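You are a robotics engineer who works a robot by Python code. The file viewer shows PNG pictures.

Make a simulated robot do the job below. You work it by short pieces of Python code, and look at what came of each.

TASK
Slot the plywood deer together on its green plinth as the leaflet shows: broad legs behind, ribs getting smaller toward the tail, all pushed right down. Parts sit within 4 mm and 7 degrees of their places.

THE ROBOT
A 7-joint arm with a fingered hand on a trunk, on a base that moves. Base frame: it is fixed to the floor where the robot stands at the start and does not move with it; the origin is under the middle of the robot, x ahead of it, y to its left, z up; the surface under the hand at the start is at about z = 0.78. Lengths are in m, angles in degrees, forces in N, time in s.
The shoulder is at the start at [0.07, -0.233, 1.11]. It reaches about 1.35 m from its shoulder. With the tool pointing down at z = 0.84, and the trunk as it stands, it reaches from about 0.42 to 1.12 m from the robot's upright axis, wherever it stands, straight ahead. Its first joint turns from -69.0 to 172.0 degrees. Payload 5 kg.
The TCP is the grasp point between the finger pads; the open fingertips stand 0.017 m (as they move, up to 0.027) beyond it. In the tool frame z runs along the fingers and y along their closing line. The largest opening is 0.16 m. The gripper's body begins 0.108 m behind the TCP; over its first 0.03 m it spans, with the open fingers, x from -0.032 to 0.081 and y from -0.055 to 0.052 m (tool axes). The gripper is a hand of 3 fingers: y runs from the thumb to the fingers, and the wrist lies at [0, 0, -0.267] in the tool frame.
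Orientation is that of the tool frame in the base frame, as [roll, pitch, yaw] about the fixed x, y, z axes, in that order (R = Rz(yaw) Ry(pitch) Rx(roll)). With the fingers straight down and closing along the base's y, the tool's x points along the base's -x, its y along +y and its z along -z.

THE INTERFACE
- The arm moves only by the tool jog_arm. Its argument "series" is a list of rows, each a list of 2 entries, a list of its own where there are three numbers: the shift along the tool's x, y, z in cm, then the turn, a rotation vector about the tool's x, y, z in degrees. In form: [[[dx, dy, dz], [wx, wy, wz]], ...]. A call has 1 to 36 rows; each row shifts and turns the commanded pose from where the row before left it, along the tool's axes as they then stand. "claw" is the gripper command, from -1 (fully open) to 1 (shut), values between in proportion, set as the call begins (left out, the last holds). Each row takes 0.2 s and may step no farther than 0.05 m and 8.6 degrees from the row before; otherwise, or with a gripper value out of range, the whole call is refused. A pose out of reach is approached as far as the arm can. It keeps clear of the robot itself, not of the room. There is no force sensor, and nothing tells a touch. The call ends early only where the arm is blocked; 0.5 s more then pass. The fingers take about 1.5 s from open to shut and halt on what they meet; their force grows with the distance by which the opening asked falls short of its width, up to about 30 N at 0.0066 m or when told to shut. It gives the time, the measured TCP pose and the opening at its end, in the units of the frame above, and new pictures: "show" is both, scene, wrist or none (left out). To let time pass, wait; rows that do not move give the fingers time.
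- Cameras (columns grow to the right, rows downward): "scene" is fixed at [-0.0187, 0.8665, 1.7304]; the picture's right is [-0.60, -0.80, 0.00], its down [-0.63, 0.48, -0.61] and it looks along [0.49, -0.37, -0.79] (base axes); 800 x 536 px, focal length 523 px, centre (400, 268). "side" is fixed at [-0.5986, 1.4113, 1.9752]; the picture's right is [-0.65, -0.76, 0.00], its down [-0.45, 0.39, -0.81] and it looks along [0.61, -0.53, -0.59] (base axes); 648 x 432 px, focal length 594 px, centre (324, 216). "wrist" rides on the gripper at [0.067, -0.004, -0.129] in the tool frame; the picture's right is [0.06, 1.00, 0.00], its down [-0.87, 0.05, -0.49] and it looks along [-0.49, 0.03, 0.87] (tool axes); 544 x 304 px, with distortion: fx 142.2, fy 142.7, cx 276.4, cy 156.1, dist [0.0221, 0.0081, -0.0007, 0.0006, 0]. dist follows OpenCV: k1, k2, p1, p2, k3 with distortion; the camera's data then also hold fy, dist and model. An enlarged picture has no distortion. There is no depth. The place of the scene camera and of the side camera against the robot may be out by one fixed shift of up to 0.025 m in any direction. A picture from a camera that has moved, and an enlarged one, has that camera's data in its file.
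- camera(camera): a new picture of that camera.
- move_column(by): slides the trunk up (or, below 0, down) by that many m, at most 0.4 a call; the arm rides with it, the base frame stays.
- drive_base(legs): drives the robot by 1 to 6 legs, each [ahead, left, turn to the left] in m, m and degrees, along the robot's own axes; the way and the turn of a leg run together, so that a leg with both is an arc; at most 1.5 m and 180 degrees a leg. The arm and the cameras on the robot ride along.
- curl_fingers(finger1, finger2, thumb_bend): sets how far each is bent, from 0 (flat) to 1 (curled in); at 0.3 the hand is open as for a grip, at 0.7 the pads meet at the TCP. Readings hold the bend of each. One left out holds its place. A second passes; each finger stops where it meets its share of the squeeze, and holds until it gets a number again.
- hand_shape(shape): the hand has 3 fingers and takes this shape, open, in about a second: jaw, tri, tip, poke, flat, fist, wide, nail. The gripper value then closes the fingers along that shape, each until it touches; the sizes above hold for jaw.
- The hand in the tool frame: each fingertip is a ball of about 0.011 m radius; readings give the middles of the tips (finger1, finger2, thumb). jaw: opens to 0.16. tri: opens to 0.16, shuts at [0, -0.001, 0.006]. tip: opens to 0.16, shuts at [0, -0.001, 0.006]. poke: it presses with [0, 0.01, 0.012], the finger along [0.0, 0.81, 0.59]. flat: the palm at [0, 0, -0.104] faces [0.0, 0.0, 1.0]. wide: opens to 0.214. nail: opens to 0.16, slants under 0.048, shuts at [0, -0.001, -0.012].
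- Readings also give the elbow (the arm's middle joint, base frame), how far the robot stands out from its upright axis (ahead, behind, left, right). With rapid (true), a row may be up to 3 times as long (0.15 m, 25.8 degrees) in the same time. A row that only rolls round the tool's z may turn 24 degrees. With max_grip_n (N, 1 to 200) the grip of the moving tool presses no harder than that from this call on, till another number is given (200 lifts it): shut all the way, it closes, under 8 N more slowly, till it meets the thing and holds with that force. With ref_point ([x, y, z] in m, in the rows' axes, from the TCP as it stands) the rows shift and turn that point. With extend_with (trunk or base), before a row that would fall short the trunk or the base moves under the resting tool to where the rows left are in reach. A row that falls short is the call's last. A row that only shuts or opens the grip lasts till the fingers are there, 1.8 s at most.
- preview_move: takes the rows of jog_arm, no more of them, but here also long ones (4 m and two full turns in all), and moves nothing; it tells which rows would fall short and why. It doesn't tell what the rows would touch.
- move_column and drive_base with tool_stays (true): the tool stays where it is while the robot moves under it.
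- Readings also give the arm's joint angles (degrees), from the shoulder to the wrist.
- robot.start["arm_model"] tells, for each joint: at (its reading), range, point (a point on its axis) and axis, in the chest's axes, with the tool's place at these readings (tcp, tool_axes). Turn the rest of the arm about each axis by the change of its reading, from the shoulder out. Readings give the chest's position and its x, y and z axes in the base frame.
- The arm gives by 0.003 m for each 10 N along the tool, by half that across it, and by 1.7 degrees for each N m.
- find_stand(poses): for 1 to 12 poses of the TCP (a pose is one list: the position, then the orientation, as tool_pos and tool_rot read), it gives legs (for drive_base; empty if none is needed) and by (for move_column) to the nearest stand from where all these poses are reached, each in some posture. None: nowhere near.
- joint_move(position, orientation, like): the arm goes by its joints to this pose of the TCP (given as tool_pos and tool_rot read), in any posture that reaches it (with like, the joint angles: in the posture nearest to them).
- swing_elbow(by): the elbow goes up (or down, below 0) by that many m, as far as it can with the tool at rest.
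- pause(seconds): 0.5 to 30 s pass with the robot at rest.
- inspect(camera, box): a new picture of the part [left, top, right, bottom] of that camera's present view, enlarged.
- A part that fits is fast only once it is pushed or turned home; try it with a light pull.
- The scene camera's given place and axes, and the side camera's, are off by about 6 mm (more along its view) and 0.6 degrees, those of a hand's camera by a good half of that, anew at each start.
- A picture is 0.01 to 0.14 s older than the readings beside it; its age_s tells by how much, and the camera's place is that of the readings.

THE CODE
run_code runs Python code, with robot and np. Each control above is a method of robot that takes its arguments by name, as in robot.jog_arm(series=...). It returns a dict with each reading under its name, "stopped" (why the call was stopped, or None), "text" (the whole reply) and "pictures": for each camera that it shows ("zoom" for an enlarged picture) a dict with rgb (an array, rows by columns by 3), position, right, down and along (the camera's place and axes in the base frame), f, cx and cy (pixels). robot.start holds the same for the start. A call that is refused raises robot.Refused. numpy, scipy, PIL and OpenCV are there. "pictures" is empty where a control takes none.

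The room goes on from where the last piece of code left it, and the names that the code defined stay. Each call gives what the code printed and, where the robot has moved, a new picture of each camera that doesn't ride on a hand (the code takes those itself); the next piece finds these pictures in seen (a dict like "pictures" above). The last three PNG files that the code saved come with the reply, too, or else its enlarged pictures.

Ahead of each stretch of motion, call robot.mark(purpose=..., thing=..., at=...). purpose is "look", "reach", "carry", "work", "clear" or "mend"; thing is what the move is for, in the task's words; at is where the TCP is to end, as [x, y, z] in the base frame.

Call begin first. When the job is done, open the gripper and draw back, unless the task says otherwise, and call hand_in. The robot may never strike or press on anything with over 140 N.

Request:
begin()

```text
The code runs in /workdir/runs/start0.
clock: 0.0
tool_pos: [0.7207, 0.1083, 1.1226]
tool_rot: [-180.0, -0.1, -179.9]
grip_width: 0.1597
shape: jaw
bend: [0.3, 0.3, 0.3]
fingertips: [[0.0152, 0.09, 0.0079], [-0.0143, 0.0897, 0.0066], [-0.0004, -0.0922, 0.005]]
joint angles: [131.3, 7.6, -105.2, 87.5, -83.7, 41.0, 76.6]
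elbow: [0.4993, -0.2737, 1.4712]
trunk travel left (down, up): [-0.5, 0.44]
robot x, y, heading: [-0.0015, 0.0027, -0.1]
stands out: [0.781, 0.28, 0.28, 0.356]
chest position: [0.006, -0.0014, 1.1104]
chest axes: [[1.0, 0.0, -0.0045], [0.0, 1.0, 0.0016], [0.0045, -0.0016, 1.0]]
at 0 s; pictures: scene, side
```

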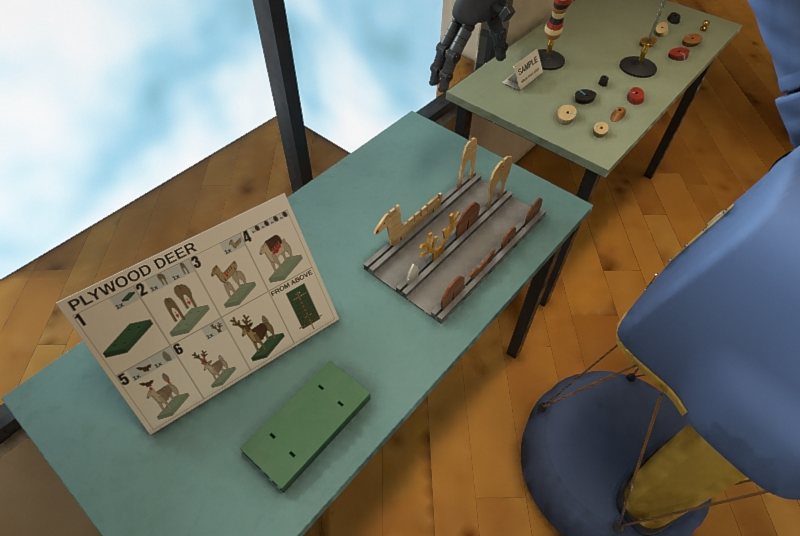

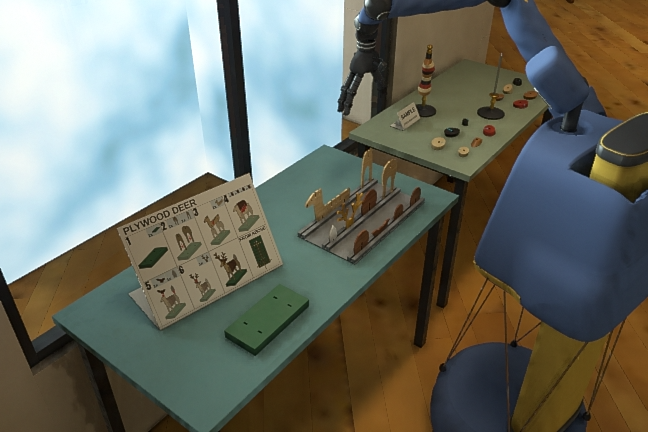

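```python
from PIL import Image
import cv2, json
print(robot.start.keys())
print(robot.start['arm_model'])
def save(p,name,scale=1):
    im=Image.fromarray(np.asarray(p['rgb']).astype(np.uint8))
    if scale!=1: im=im.resize((int(im.width*scale),int(im.height*scale)),Image.LANCZOS)
    im.save(name)
r=robot.inspect(camera='scene',box=[50,185,350,440]); print(r['text']); z=r['pictures']['zoom']; print(z['rgb'].shape); save(z,'leaf.png')
r=robot.inspect(camera='scene',box=[350,125,560,330]); z2=r['pictures']['zoom']; save(z2,'rack.png')
r=robot.camera(camera='wrist'); print(r['text']); w0=r['pictures']['wrist']; save(w0,'w0.png',2)
```

```text
dict_keys(['stopped', 'text', 'clock', 'tool_pos', 'tool_rot', 'grip_width', 'shape', 'bend', 'fingertips', 'joint angles', 'elbow', 'trunk travel left (down, up)', 'robot x, y, heading', 'stands out', 'chest position', 'chest axes', 'pictures', 'arm_model'])
{'at': [131.33, 7.62, -105.15, 87.48, -83.68, 41.0, 76.58], 'range': [[-66.0, 170.0], [-23.0, 147.0], [-147.0, 147.0], [2.0, 144.0], [-84.0, 84.0], [-115.0, 115.0], [-172.0, 172.0]], 'point': [[0.065, -0.1435, 0.0011], [0.065, -0.2314, 0.0012], [0.1899, -0.2536, 0.1121], [0.4915, -0.2692, 0.3665], [0.6469, 0.1271, 0.3563], [0.7076, 0.1126, 0.2857], [0.7081, 0.1125, 0.2307]], 'axis': [[0.0, -1.0, 0.0016], [0.6637, -0.0012, -0.748], [0.7414, -0.1315, 0.6581], [-0.6147, 0.2603, 0.7446], [0.7288, -0.1735, 0.6624], [0.2321, 0.9727, -0.0006], [0.008, -0.0025, -1.0]], 'slides': [False, False, False, False, False, False, False], 'tcp': [0.7097, 0.1119, 0.019], 'tool_axes': [[-1.0, -0.0001, -0.008], [-0.0001, 1.0, -0.0025], [0.008, -0.0025, -1.0]]}
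2.10 times; it has an f, cx and cy of its own
(536, 800, 3)
taken
at 0 s; pictures: leaf.png, rack.png, w0.png
```

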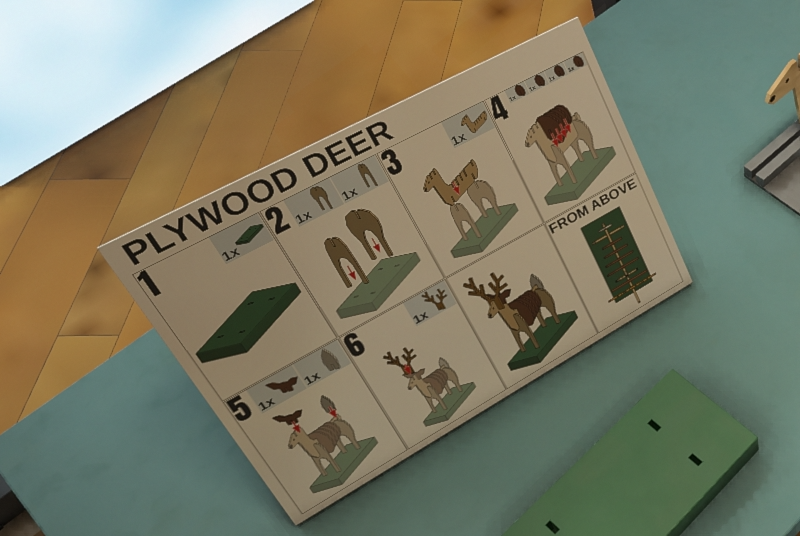

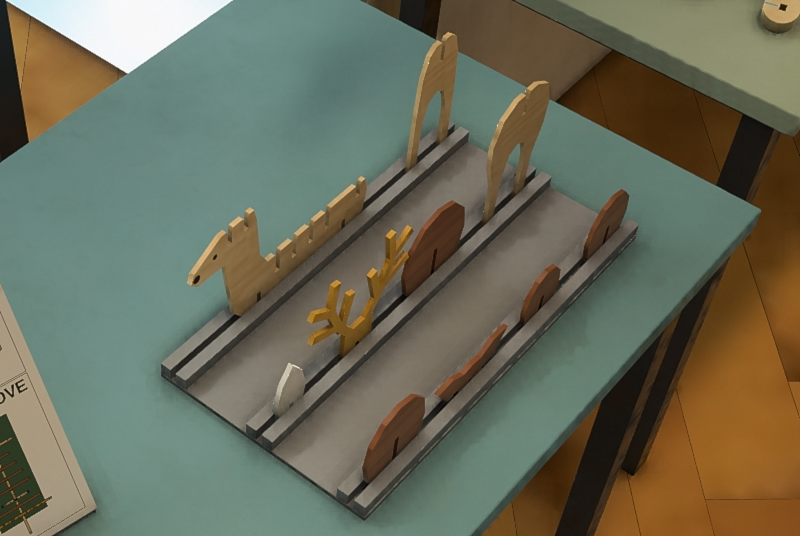

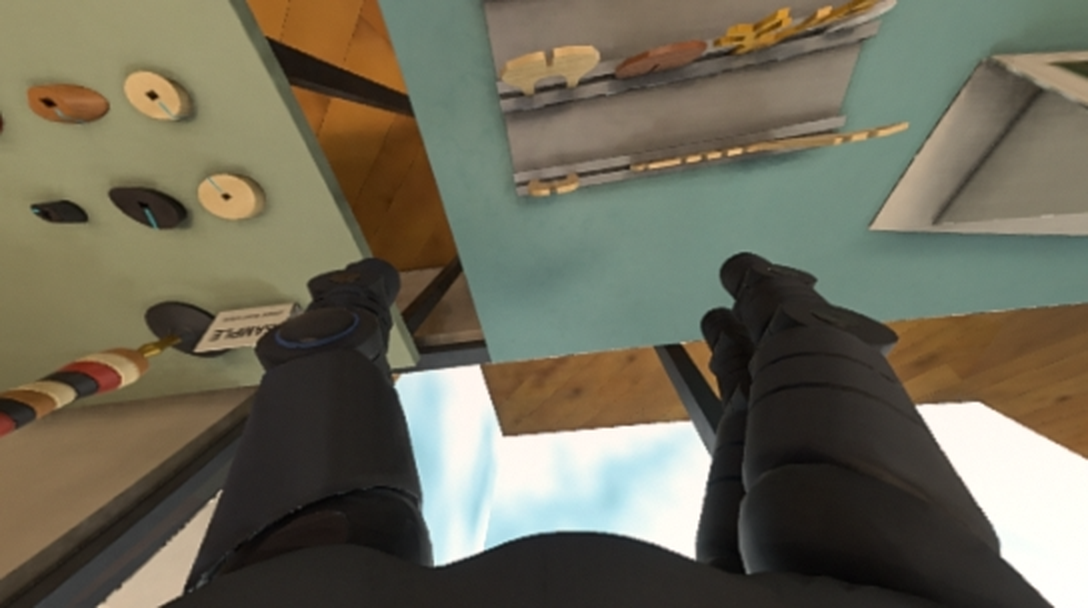

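```python
def zoom(cam,box,name=None):
    r=robot.inspect(camera=cam,box=box); z=r['pictures']['zoom']
    if name: save(z,name)
    return z
za=zoom('scene',[130,235,265,325],'a.png')
zb=zoom('scene',[205,200,340,290],'b.png')
zc=zoom('scene',[215,270,350,360],'c.png')
print({k:v for k,v in za.items() if k!='rgb'})
print({k:v for k,v in w0.items() if k!='rgb'})
```

```text
{'position': array([-0.0187,  0.8665,  1.7304]), 'right': array([-0.6043, -0.7967,  0.    ]), 'down': array([-0.631 ,  0.4786, -0.6105]), 'along': array([ 0.4864, -0.369 , -0.792 ]), 'f': 3101.8, 'cx': 1600.0, 'cy': 196.9, 'age_s': 0.128}
{'position': array([0.6535, 0.1051, 1.2529]), 'right': array([-6.32e-02,  9.98e-01,  2.00e-04]), 'down': array([0.8694, 0.055 , 0.4911]), 'along': array([ 0.4901,  0.0312, -0.8711]), 'f': 142.2, 'cx': 276.4, 'cy': 156.1, 'fy': 142.7, 'dist': array([ 0.0221,  0.0081, -0.0007,  0.0006,  0.    ]), 'model': 'radial', 'age_s': 0.128}
at 0 s; pictures: a.png, b.png, c.png
```

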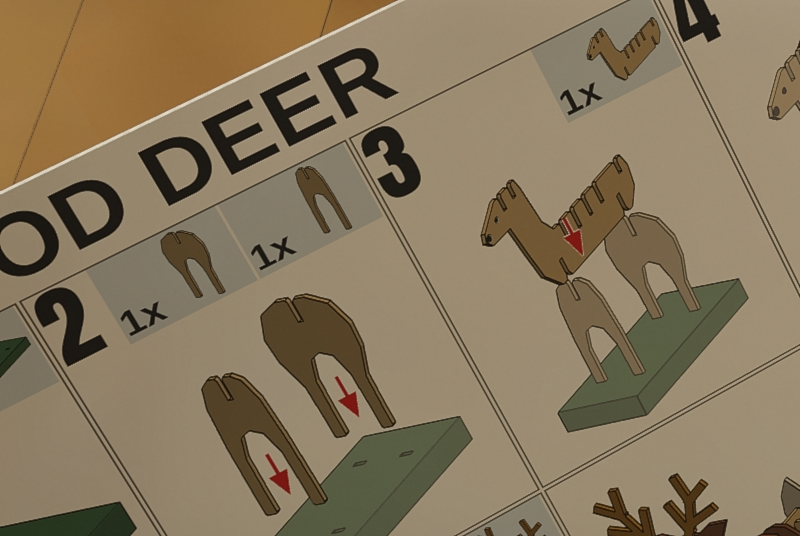

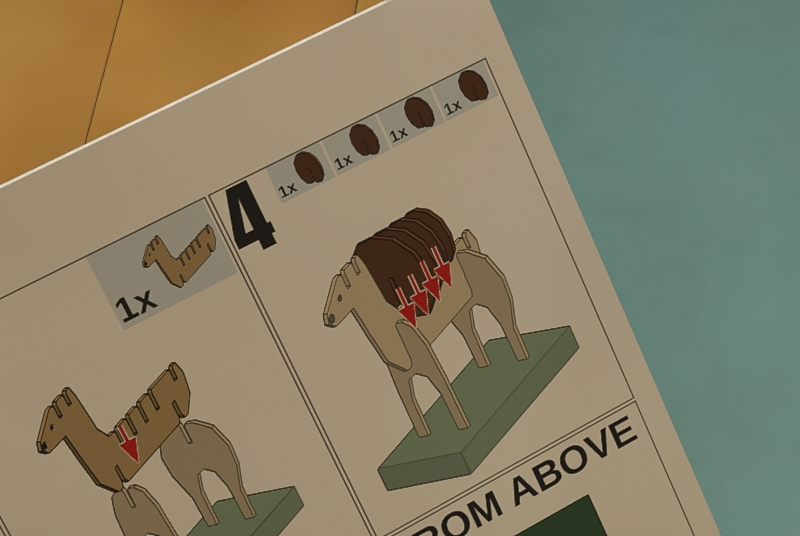

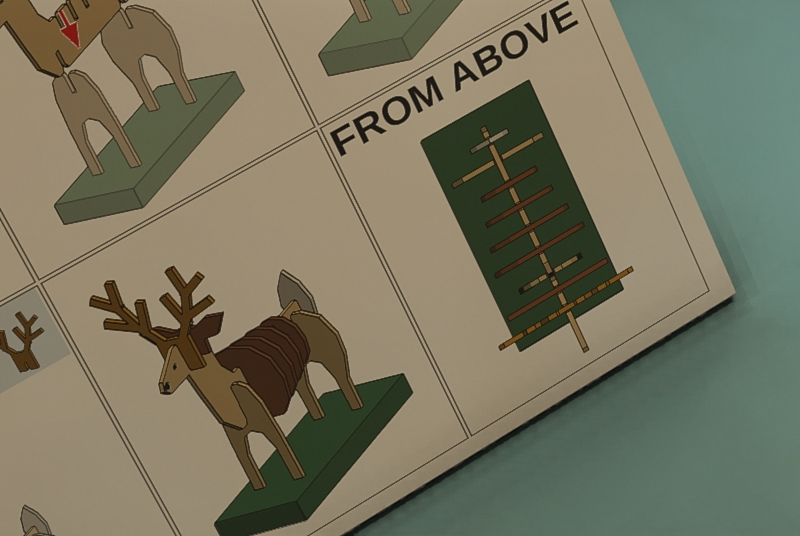

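```python
zd=zoom('scene',[110,335,245,425],'a.png')
ze=zoom('scene',[215,355,395,495],'b.png')
zf=zoom('scene',[70,275,205,365],'c.png')
```

```text
at 0 s; pictures: a.png, b.png, c.png
```

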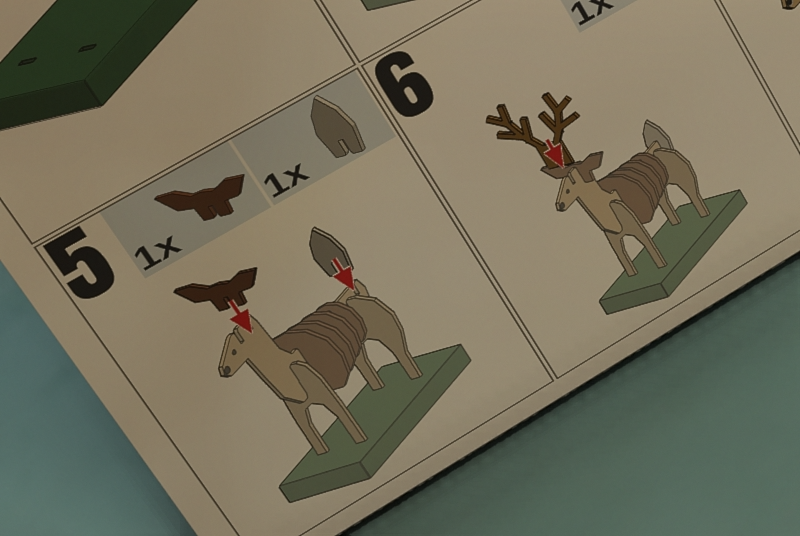

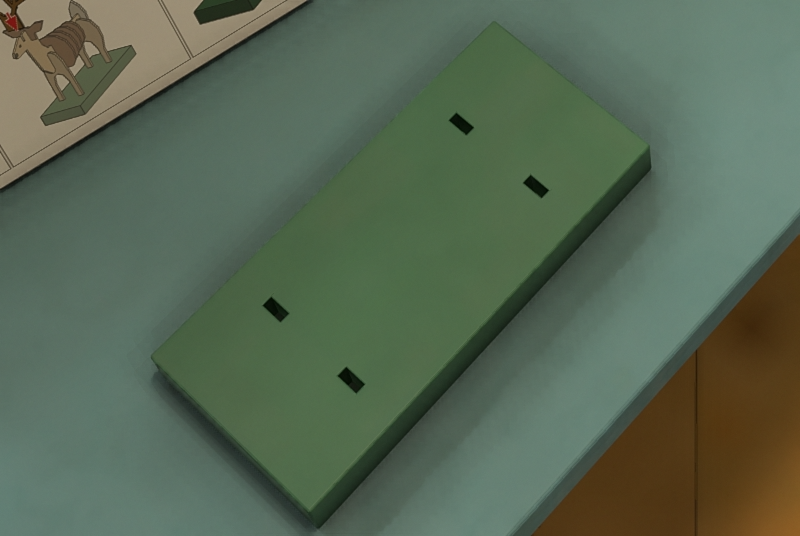

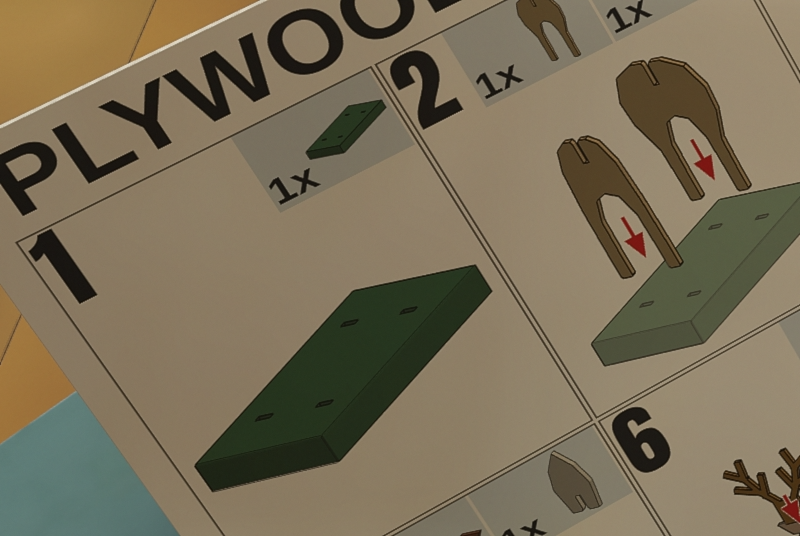

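```python
def mosaic(cam,box,s=6):
    # stitch enlarged pictures to one pinhole picture with scale s
    base=robot.camera(camera=cam)['pictures'][cam]
    H,W=base['rgb'].shape[:2]
    f,cx,cy=base['f'],base['cx'],base['cy']
    x0,y0,x1,y1=box
    OW,OH=int((x1-x0)*s),int((y1-y0)*s)
    out=np.zeros((OH,OW,3),np.float32); wt=np.zeros((OH,OW),np.float32)
    bw,bh=int(W/s)+1,int(H/s)+1
    nx=max(1,int(np.ceil((x1-x0-6)/(bw-6)))); ny=max(1,int(np.ceil((y1-y0-6)/(bh-6))))
    F=f*s; CX=(cx-x0)*s; CY=(cy-y0)*s
    for i in range(nx):
        for j in range(ny):
            l=int(x0+(x1-x0-bw)*(i/(nx-1) if nx>1 else .5)); t=int(y0+(y1-y0-bh)*(j/(ny-1) if ny>1 else .5))
            l=min(max(l,0),W-bw); t=min(max(t,0),H-bh)
            z=robot.inspect(camera=cam,box=[l,t,l+bw,t+bh])['pictures']['zoom']
            k=F/z['f']
            # pixel-centre convention: principal point at cx (edge coords)
            M=np.array([[k,0,CX-k*z['cx']+0.5*k-0.5],[0,k,CY-k*z['cy']+0.5*k-0.5]])
            im=cv2.warpAffine(z['rgb'].astype(np.float32),M,(OW,OH),flags=cv2.INTER_CUBIC)
            h,w=z['rgb'].shape[:2]
            ww=np.minimum.outer(np.minimum(np.arange(h),np.arange(h)[::-1]),np.minimum(np.arange(w),np.arange(w)[::-1])).astype(np.float32)
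            ww=np.clip((ww-1)/15,0,1)
            m=cv2.warpAffine(ww,M,(OW,OH))
            out+=im*m[...,None]; wt+=m
    out=np.clip(out/np.maximum(wt,1e-6)[...,None],0,255).astype(np.uint8)
    d=dict(base); d.update(rgb=out,f=F,cx=CX,cy=CY,cam=cam); return d
z1=zoom('scene',[355,170,490,260],'a.png')
z2=zoom('scene',[430,130,565,220],'b.png')
z3=zoom('scene',[385,235,520,325],'c.png')
for z in (z1,z2,z3): print(z['f'],z['cx'],z['cy'])
print(robot.start['pictures']['scene']['f'],robot.start['pictures']['scene']['cx'],robot.start['pictures']['scene']['cy'])
print({k:v for k,v in robot.start['pictures']['side'].items() if k!='rgb'})
```

```text
3101.8 266.7 582.1
3101.8 -177.8 819.1
3101.8 88.9 196.9
523.4 400.0 268.0
{'position': array([-0.5986,  1.4113,  1.9752]), 'right': array([-0.6543, -0.7563,  0.    ]), 'down': array([-0.4485,  0.388 , -0.8051]), 'along': array([ 0.6089, -0.5268, -0.5931]), 'f': 593.5, 'cx': 324.0, 'cy': 216.0, 'age_s': 0.121}
at 0 s; pictures: a.png, b.png, c.png
```

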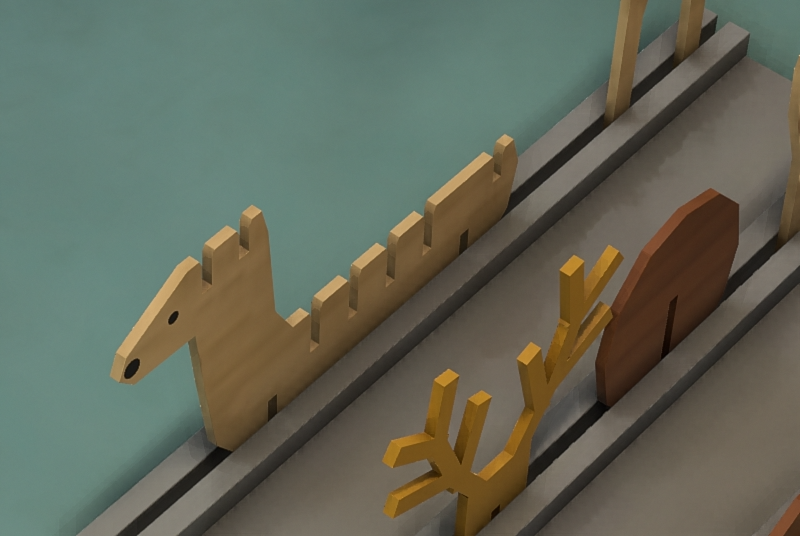

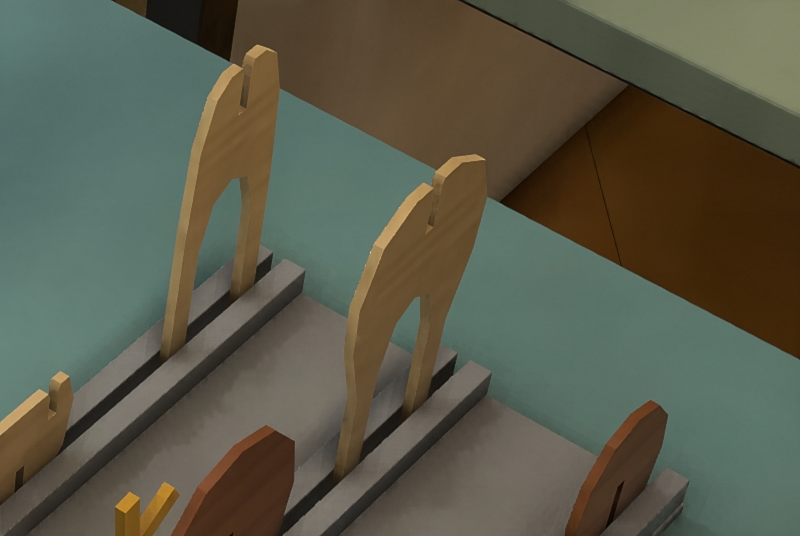

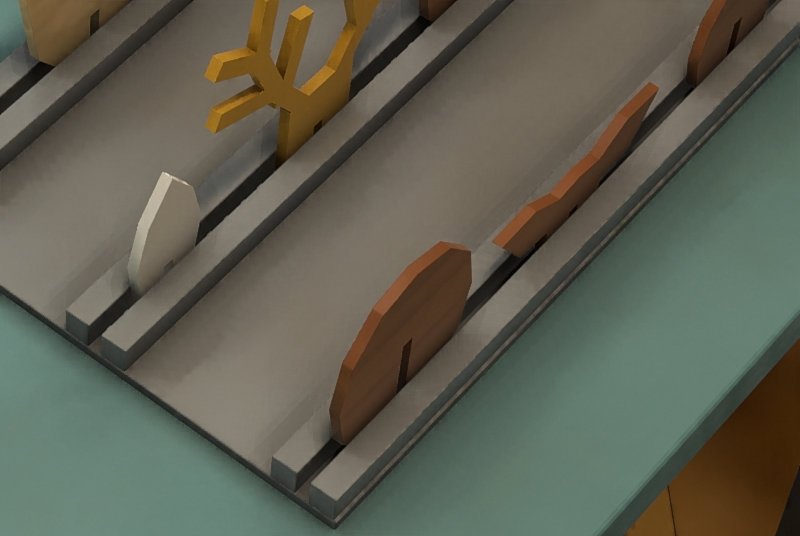

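```python
M={}
M['rack_sc']=mosaic('scene',[350,125,565,330])
M['rack_sd']=mosaic('side',[285,135,440,275])
M['pl_sc']=mosaic('scene',[230,350,385,500])
M['pl_sd']=mosaic('side',[215,275,320,365])
M['hand_sc']=mosaic('scene',[410,0,544,100])
M['hand_sd']=mosaic('side',[310,20,418,125])
import pickle
pickle.dump(M,open('M0.pkl','wb'))
save(M['rack_sc'],'a.png'); save(M['rack_sd'],'b.png'); save(M['hand_sc'],'c.png')
```

```text
at 0 s; pictures: a.png, b.png, c.png
```

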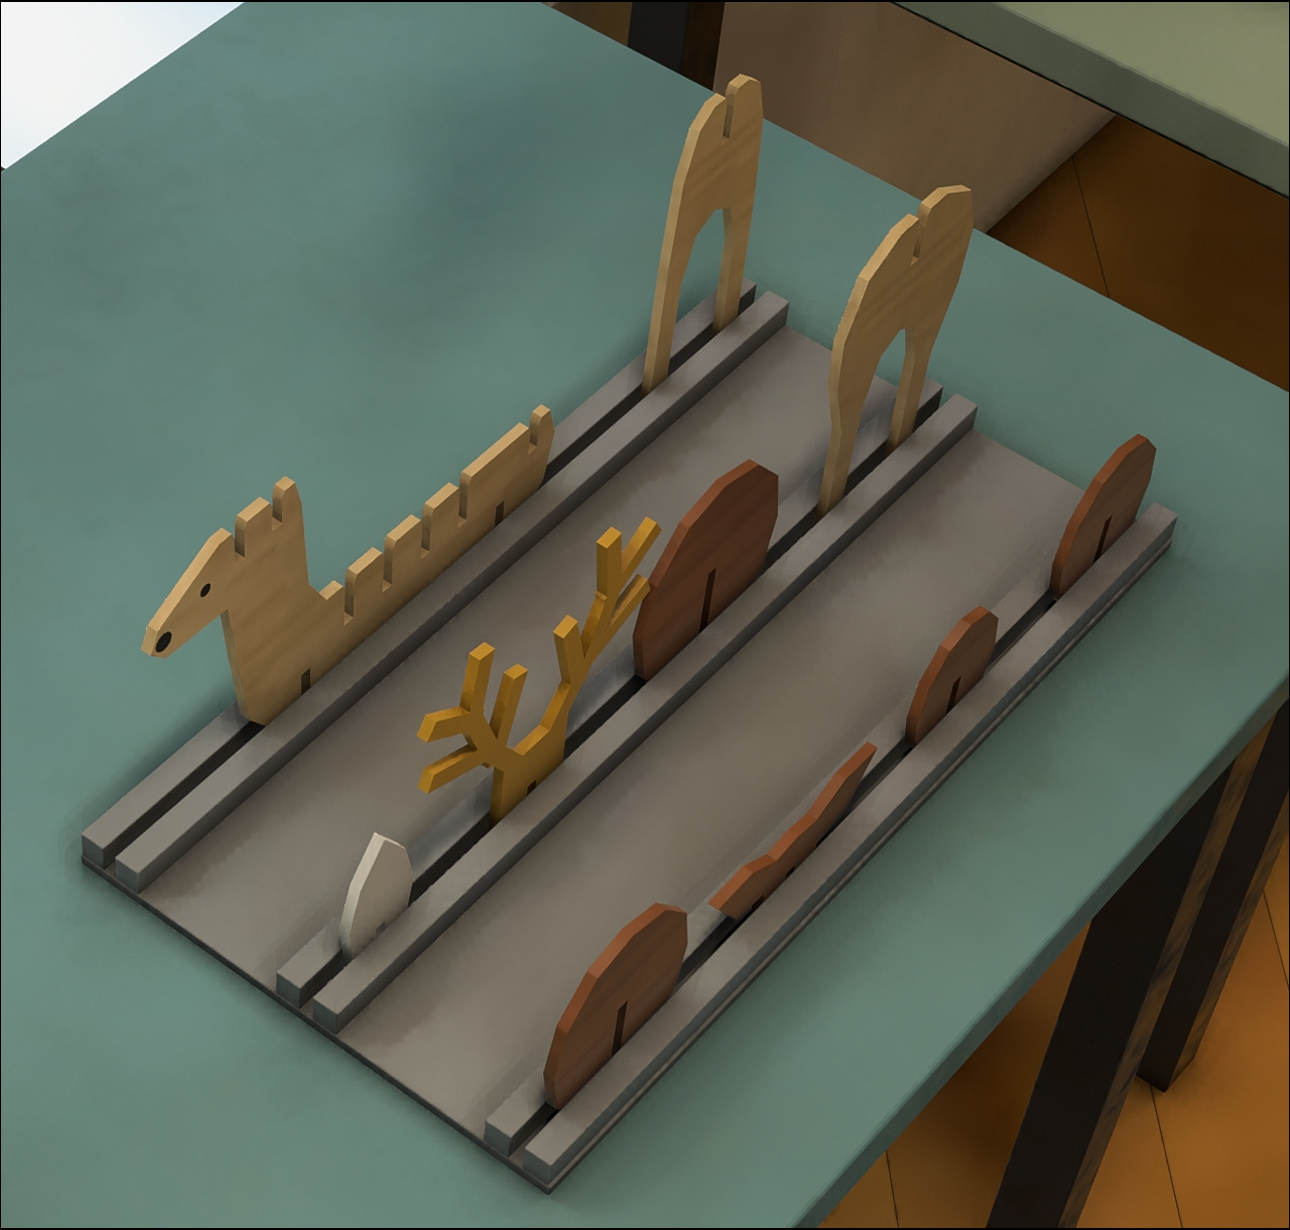

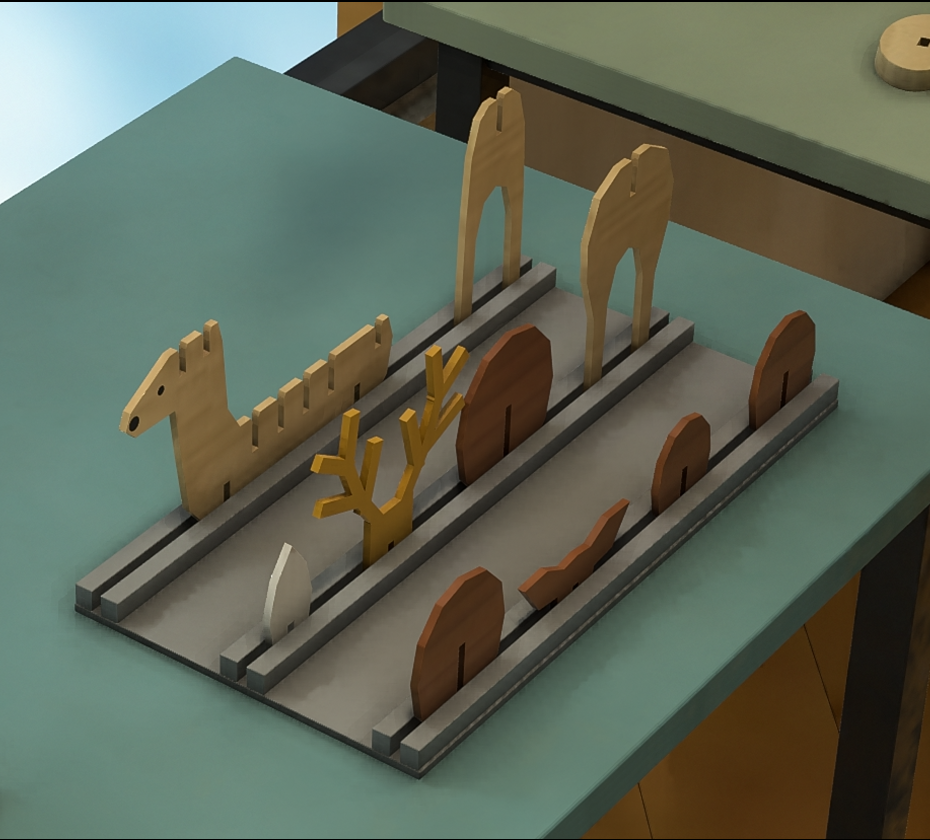

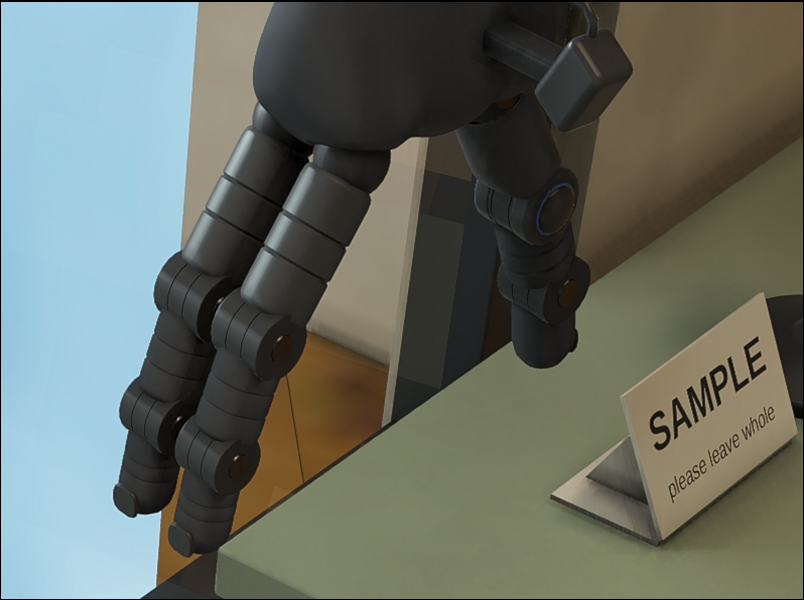

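```python
zw=zoom('wrist',[235,0,460,126],'a.png'); print({k:v for k,v in zw.items() if k!='rgb'}, zw['rgb'].shape)
save(M['pl_sc'],'b.png'); save(M['hand_sd'],'c.png')
```

```text
{'position': array([0.6535, 0.1051, 1.2529]), 'right': array([-6.32e-02,  9.98e-01,  2.00e-04]), 'down': array([0.8694, 0.055 , 0.4911]), 'along': array([ 0.4901,  0.0312, -0.8711]), 'f': 359.4, 'cx': 104.3, 'cy': 378.4, 'age_s': 0.128} (307, 544, 3)
at 0 s; pictures: a.png, b.png, c.png
```

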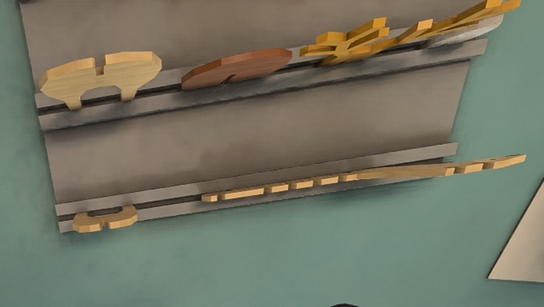

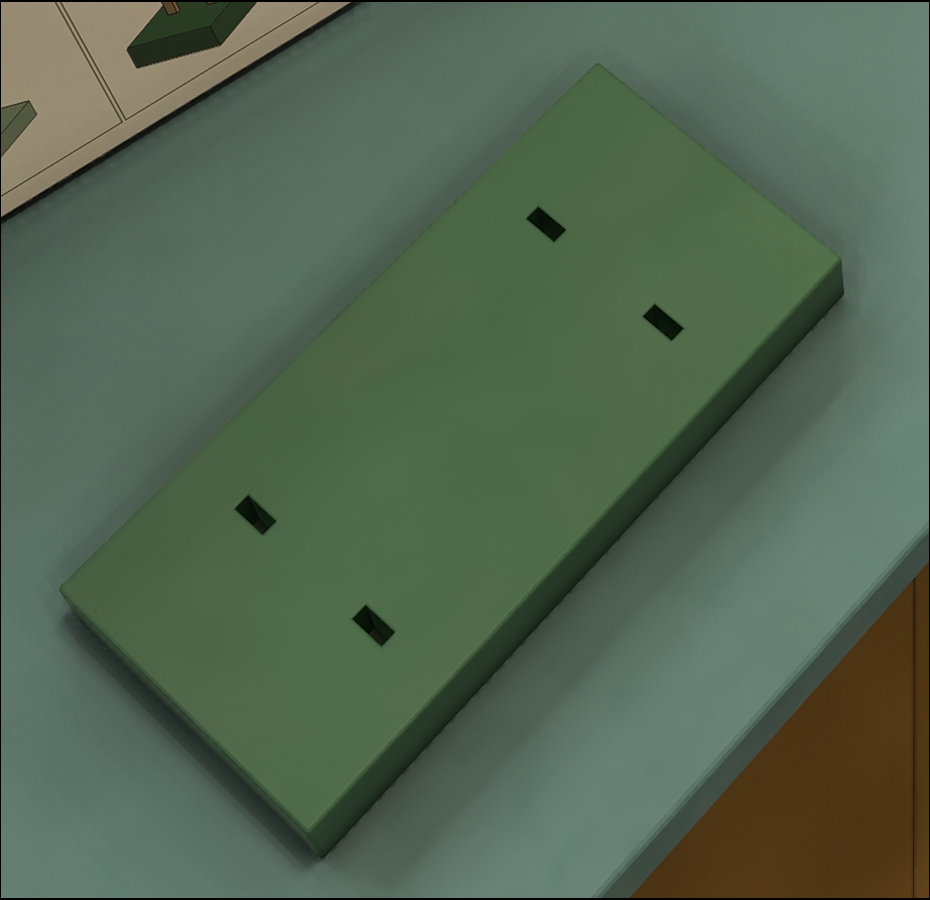

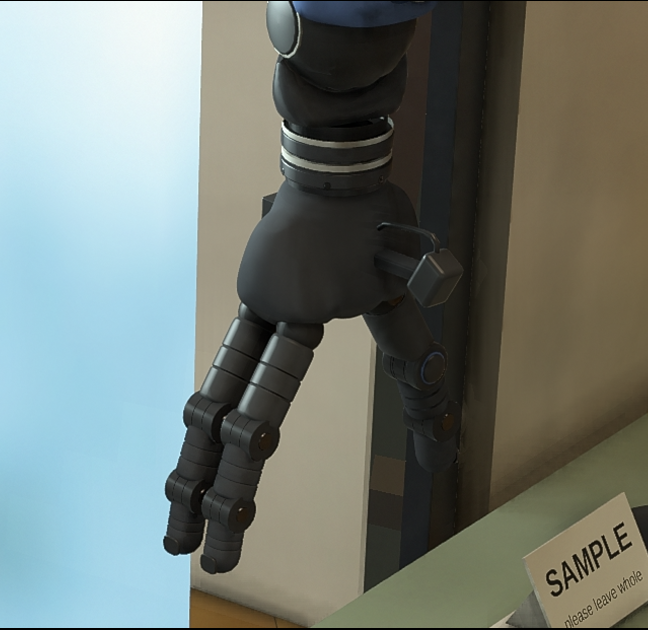

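```python
from scipy.spatial.transform import Rotation as Rot
from scipy.optimize import least_squares
np.set_printoptions(precision=4,suppress=True,linewidth=160)
def camR(c): 
    R=np.array([c['right'],c['down'],c['along']],float).T
    U,_,Vt=np.linalg.svd(R); return U@Vt
def proj(c,P):
    P=np.atleast_2d(P); q=(P-c['position'])@camR(c)
    return np.c_[c['f']*q[:,0]/q[:,2]+c['cx'],c['f']*q[:,1]/q[:,2]+c['cy']]
def ray(c,uv):
    uv=np.atleast_2d(np.array(uv,float))
    d=np.c_[(uv[:,0]-c['cx'])/c['f'],(uv[:,1]-c['cy'])/c['f'],np.ones(len(uv))]@camR(c).T
    return d/np.linalg.norm(d,axis=1,keepdims=True)
def onplane(c,uv,p0,n):
    d=ray(c,uv); n=np.array(n,float); t=((np.array(p0)-c['position'])@n)/(d@n)
    return c['position']+d*t[:,None]
def onz(c,uv,z): return onplane(c,uv,[0,0,z],[0,0,1])
def tri(obs):
    A=np.zeros((3,3)); b=np.zeros(3)
    for c,uv in obs:
        d=ray(c,uv)[0]; Pm=np.eye(3)-np.outer(d,d); A+=Pm; b+=Pm@c['position']
    X=np.linalg.solve(A,b)
    return X,[np.round(proj(c,X)[0]-uv,1) for c,uv in obs]
def wmosaic(box,s=6):
    # box in raw wrist px
    x0,y0,x1,y1=box; W,H=544,304; f=142.2;cx=276.4;cy=156.1
    bw,bh=int(W/s)+1,int(H/s)+1
    nx=max(1,int(np.ceil((x1-x0-10)/(bw-10)))); ny=max(1,int(np.ceil((y1-y0-10)/(bh-10))))
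    OW,OH=int((x1-x0)*s),int((y1-y0)*s)
    out=np.zeros((OH,OW,3),np.float32); wt=np.zeros((OH,OW),np.float32)
    F=f*s; CX=(cx-x0)*s; CY=(cy-y0)*s
    for i in range(nx):
        for j in range(ny):
            l=int(x0+(x1-x0-bw)*(i/(nx-1) if nx>1 else .5)); t=int(y0+(y1-y0-bh)*(j/(ny-1) if ny>1 else .5))
            l=min(max(l,0),W-bw); t=min(max(t,0),H-bh)
            z=robot.inspect(camera='wrist',box=[l,t,l+bw,t+bh])['pictures']['zoom']
            k=F/z['f']
            Mx=np.array([[k,0,CX-k*z['cx']+0.5*k-0.5],[0,k,CY-k*z['cy']+0.5*k-0.5]])
            im=cv2.warpAffine(z['rgb'].astype(np.float32),Mx,(OW,OH),flags=cv2.INTER_CUBIC)
            h,w=z['rgb'].shape[:2]
            ww=np.minimum.outer(np.minimum(np.arange(h),np.arange(h)[::-1]),np.minimum(np.arange(w),np.arange(w)[::-1])).astype(np.float32)
            ww=np.clip((ww-1)/15,0,1); m=cv2.warpAffine(ww,Mx,(OW,OH))
            out+=im*m[...,None]; wt+=m
    out=np.clip(out/np.maximum(wt,1e-6)[...,None],0,255).astype(np.uint8)
    d={k:v for k,v in z.items()}; d.update(rgb=out,f=F,cx=CX,cy=CY,cam='wrist'); return d
M['w0']=wmosaic([140,0,500,200])
def crop(c,box,name=None,s=1,grid=None,pts=None,gain=1.0,lines=None):
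    x0,y0,x1,y1=[int(v) for v in box]
    A=np.array([[s,0,-x0*s+0.5*s-0.5],[0,s,-y0*s+0.5*s-0.5]],float)
    im=cv2.warpAffine(np.asarray(c['rgb']),A,(int((x1-x0)*s),int((y1-y0)*s)),flags=cv2.INTER_CUBIC)
    im=np.clip(im.astype(float)*gain,0,255).astype(np.uint8).copy()
    if grid:
        for x in range((x0//grid+1)*grid,x1,grid):
            cv2.line(im,(int((x-x0)*s),0),(int((x-x0)*s),8),(255,255,0),1); cv2.putText(im,str(x),(int((x-x0)*s)+2,18),0,0.35,(255,255,0),1)
        for y in range((y0//grid+1)*grid,y1,grid):
            cv2.line(im,(0,int((y-y0)*s)),(8,int((y-y0)*s)),(255,255,0),1); cv2.putText(im,str(y),(10,int((y-y0)*s)+4),0,0.35,(255,255,0),1)
    T=lambda p:(int(round(((p[0]-x0)*s-0.5)*16)),int(round(((p[1]-y0)*s-0.5)*16)))
    if pts is not None:
        for p in pts: cv2.circle(im,T(p),2*16,(255,0,0),1,cv2.LINE_AA,4)
    if lines is not None:
        for L in lines:
            col=(255,0,255)
            if isinstance(L,tuple): L,col=L
            for a,b in zip(L[:-1],L[1:]): cv2.line(im,T(a),T(b),col,1,cv2.LINE_AA,4)
    if name: Image.fromarray(im).save(name)
    return im
crop(M['w0'],[560,0,2160,760],'a.png',1,100)
def toolR(rpy): return Rot.from_euler('xyz',rpy,degrees=True).as_matrix()
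s0=robot.start; R0=toolR(s0['tool_rot']); tips0=np.array(s0['tool_pos'])+np.array(s0['fingertips'])@R0.T
print(tips0)
print(proj(M['hand_sc'],tips0),proj(M['hand_sd'],tips0),proj(M['w0'],tips0))
save(M['pl_sd'],'b.png')
```

```text
[[0.7053 0.1983 1.1147]
 [0.7348 0.198  1.116 ]
 [0.7213 0.0161 1.1176]]
[[214.1178 449.3186]
 [160.4192 407.8174]
 [564.1162 253.7622]] [[201.7073 511.3022]
 [165.9484 491.1509]
 [417.2473 405.6529]] [[1333.0815  835.1707]
 [1279.5086  981.7456]
 [ 282.5712  865.0487]]
at 0 s; pictures: a.png, b.png
```

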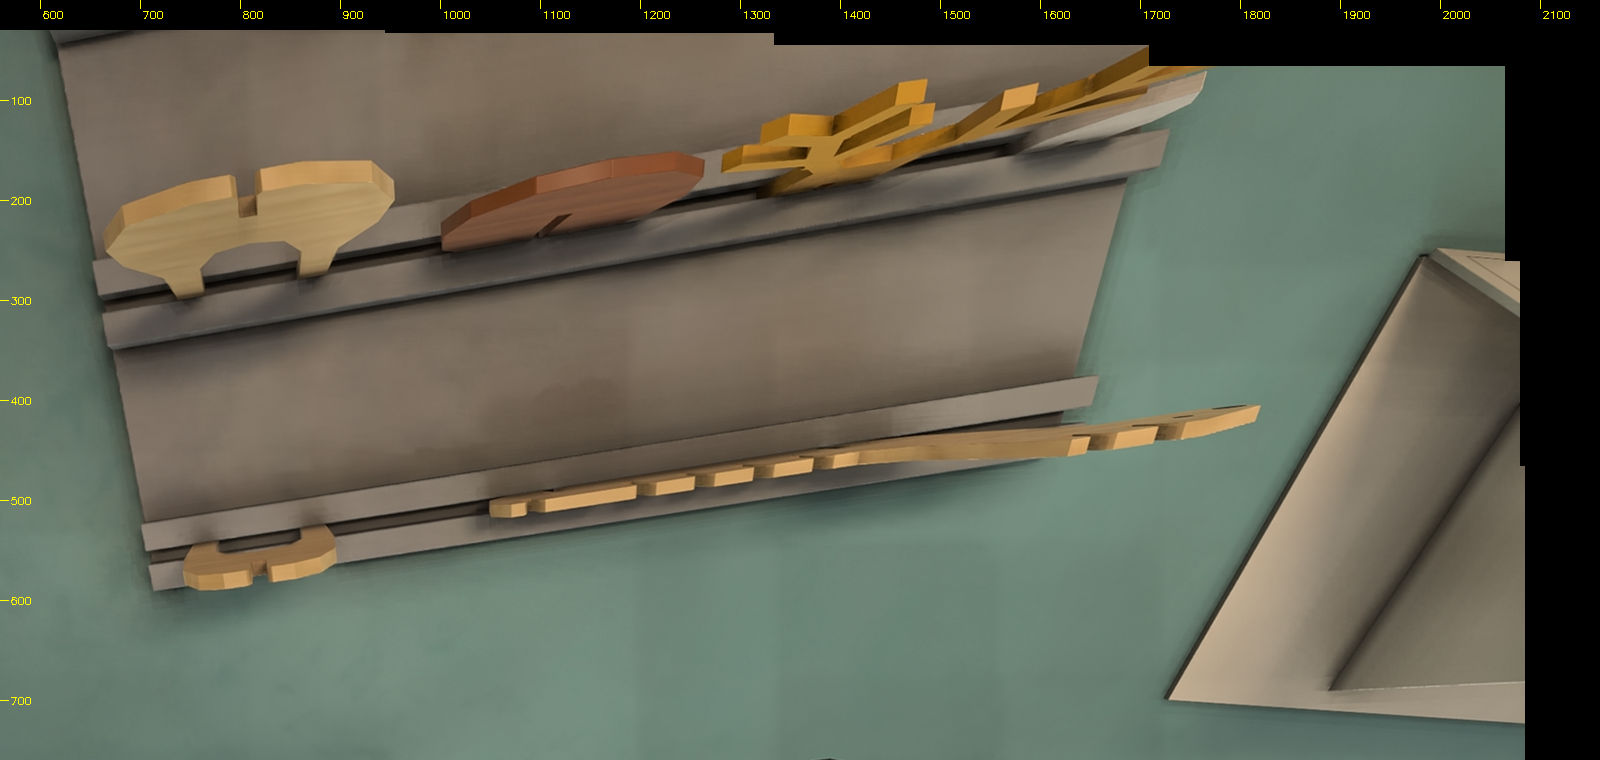

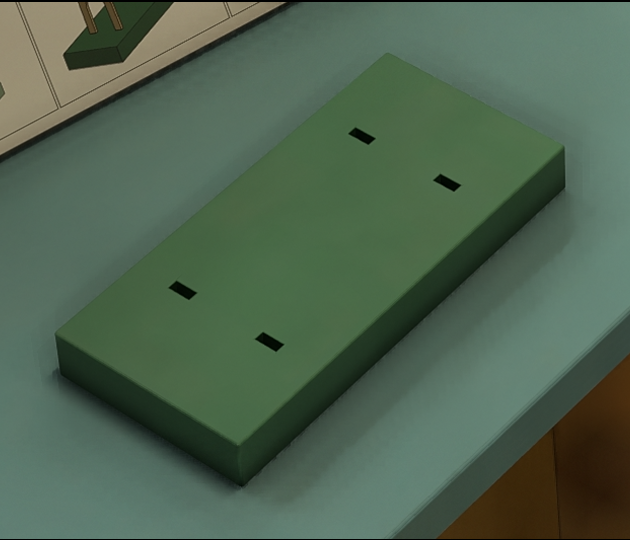

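```python
a=crop(M['hand_sc'],[90,430,260,580],None,4,20,gain=2.0)
b=crop(M['hand_sc'],[470,250,640,400],None,4,20,gain=2.0)
c=crop(M['hand_sd'],[140,490,260,590],None,6,20,gain=2.0)
d=crop(M['hand_sd'],[380,390,486,490],None,6,20,gain=2.5)
Image.fromarray(np.hstack([a,b])).save('a.png'); Image.fromarray(np.hstack([c,d])).save('b.png')
a=crop(M['w0'],[100,650,500,1050],None,1.7,50,gain=2.0,pts=proj(M['w0'],tips0))
b=crop(M['w0'],[1180,700,1580,1100],None,1.7,50,gain=2.0,pts=proj(M['w0'],tips0))
Image.fromarray(np.hstack([a,b])).save('c.png')
```

```text
at 0 s; pictures: a.png, b.png, c.png
```

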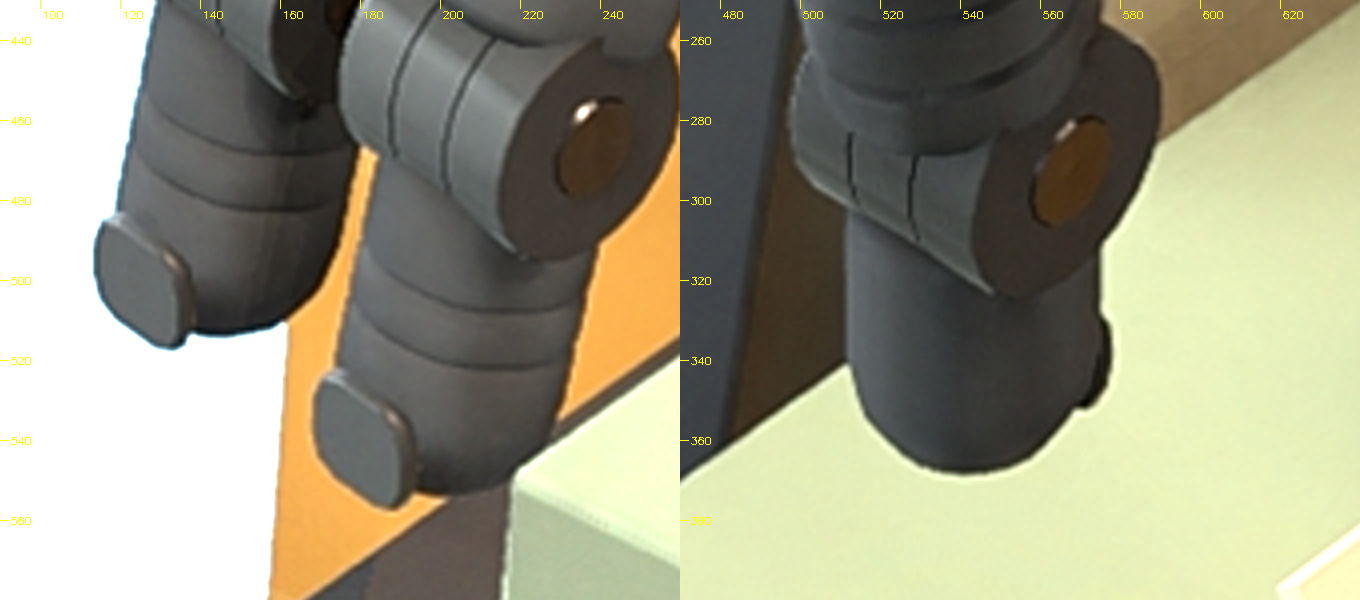

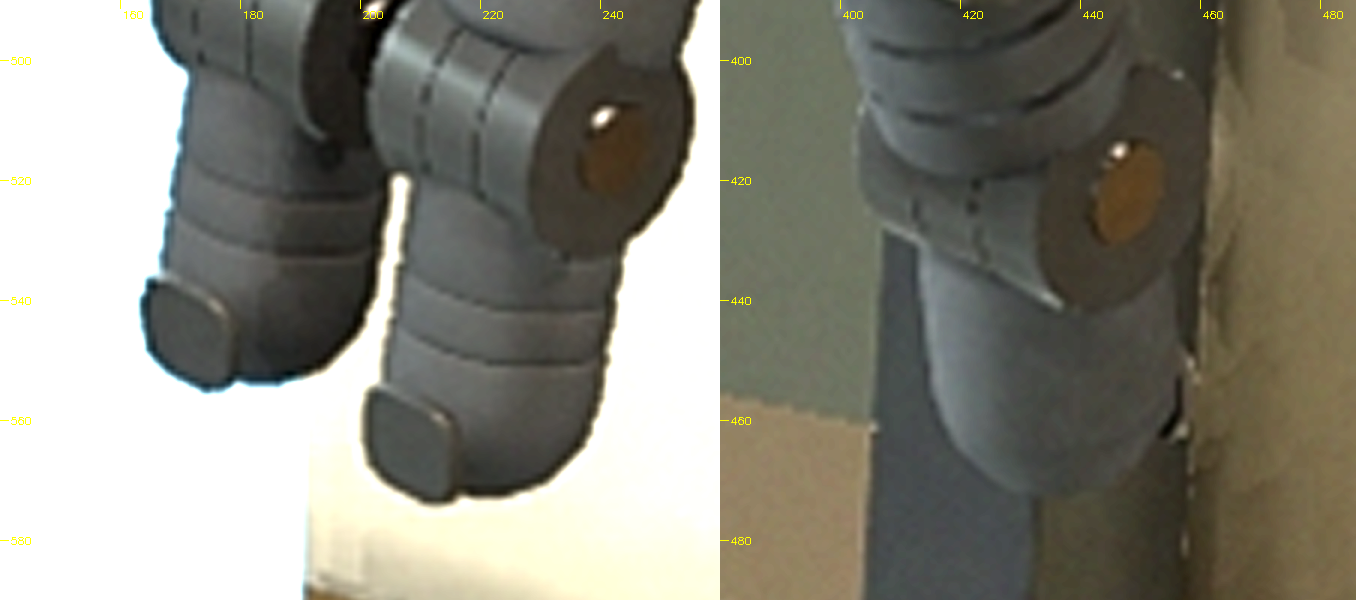

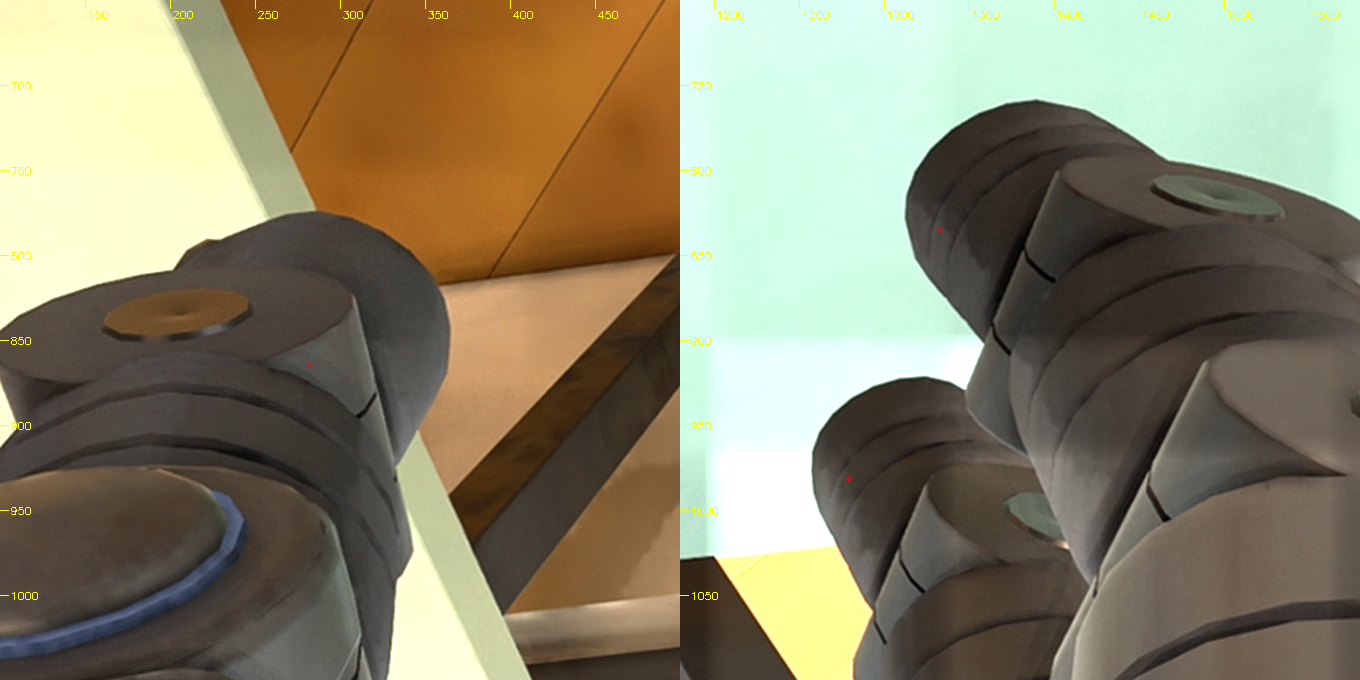

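```python
def tiles(c,centers,name,half=30,s=5,cols=4,gain=1.3,pts=None,lines=None,grid=10):
    ims=[crop(c,[x-half,y-half,x+half,y+half],None,s,grid,gain=gain,pts=pts,lines=lines) for x,y in np.round(centers).astype(int)]
    while len(ims)%cols: ims.append(np.zeros_like(ims[0]))
    im=np.vstack([np.hstack(ims[i:i+cols]) for i in range(0,len(ims),cols)])
    if name: Image.fromarray(im).save(name)
    return im
tiles(M['rack_sc'],[(110,860),(310,1000),(520,1150),(765,300),(955,400),(1160,520)],'a.png',half=45,s=5,cols=3,grid=20)
tiles(M['rack_sd'],[(97,600),(243,672),(397,750),(542,268),(680,322),(828,385)],'b.png',half=32,s=7,cols=3,grid=20)
tiles(M['w0'],[(660,300),(710,560),(1710,140),(1640,400)],'c.png',half=60,s=4,cols=2,grid=20)
```

```text
at 0 s; pictures: a.png, b.png, c.png
```

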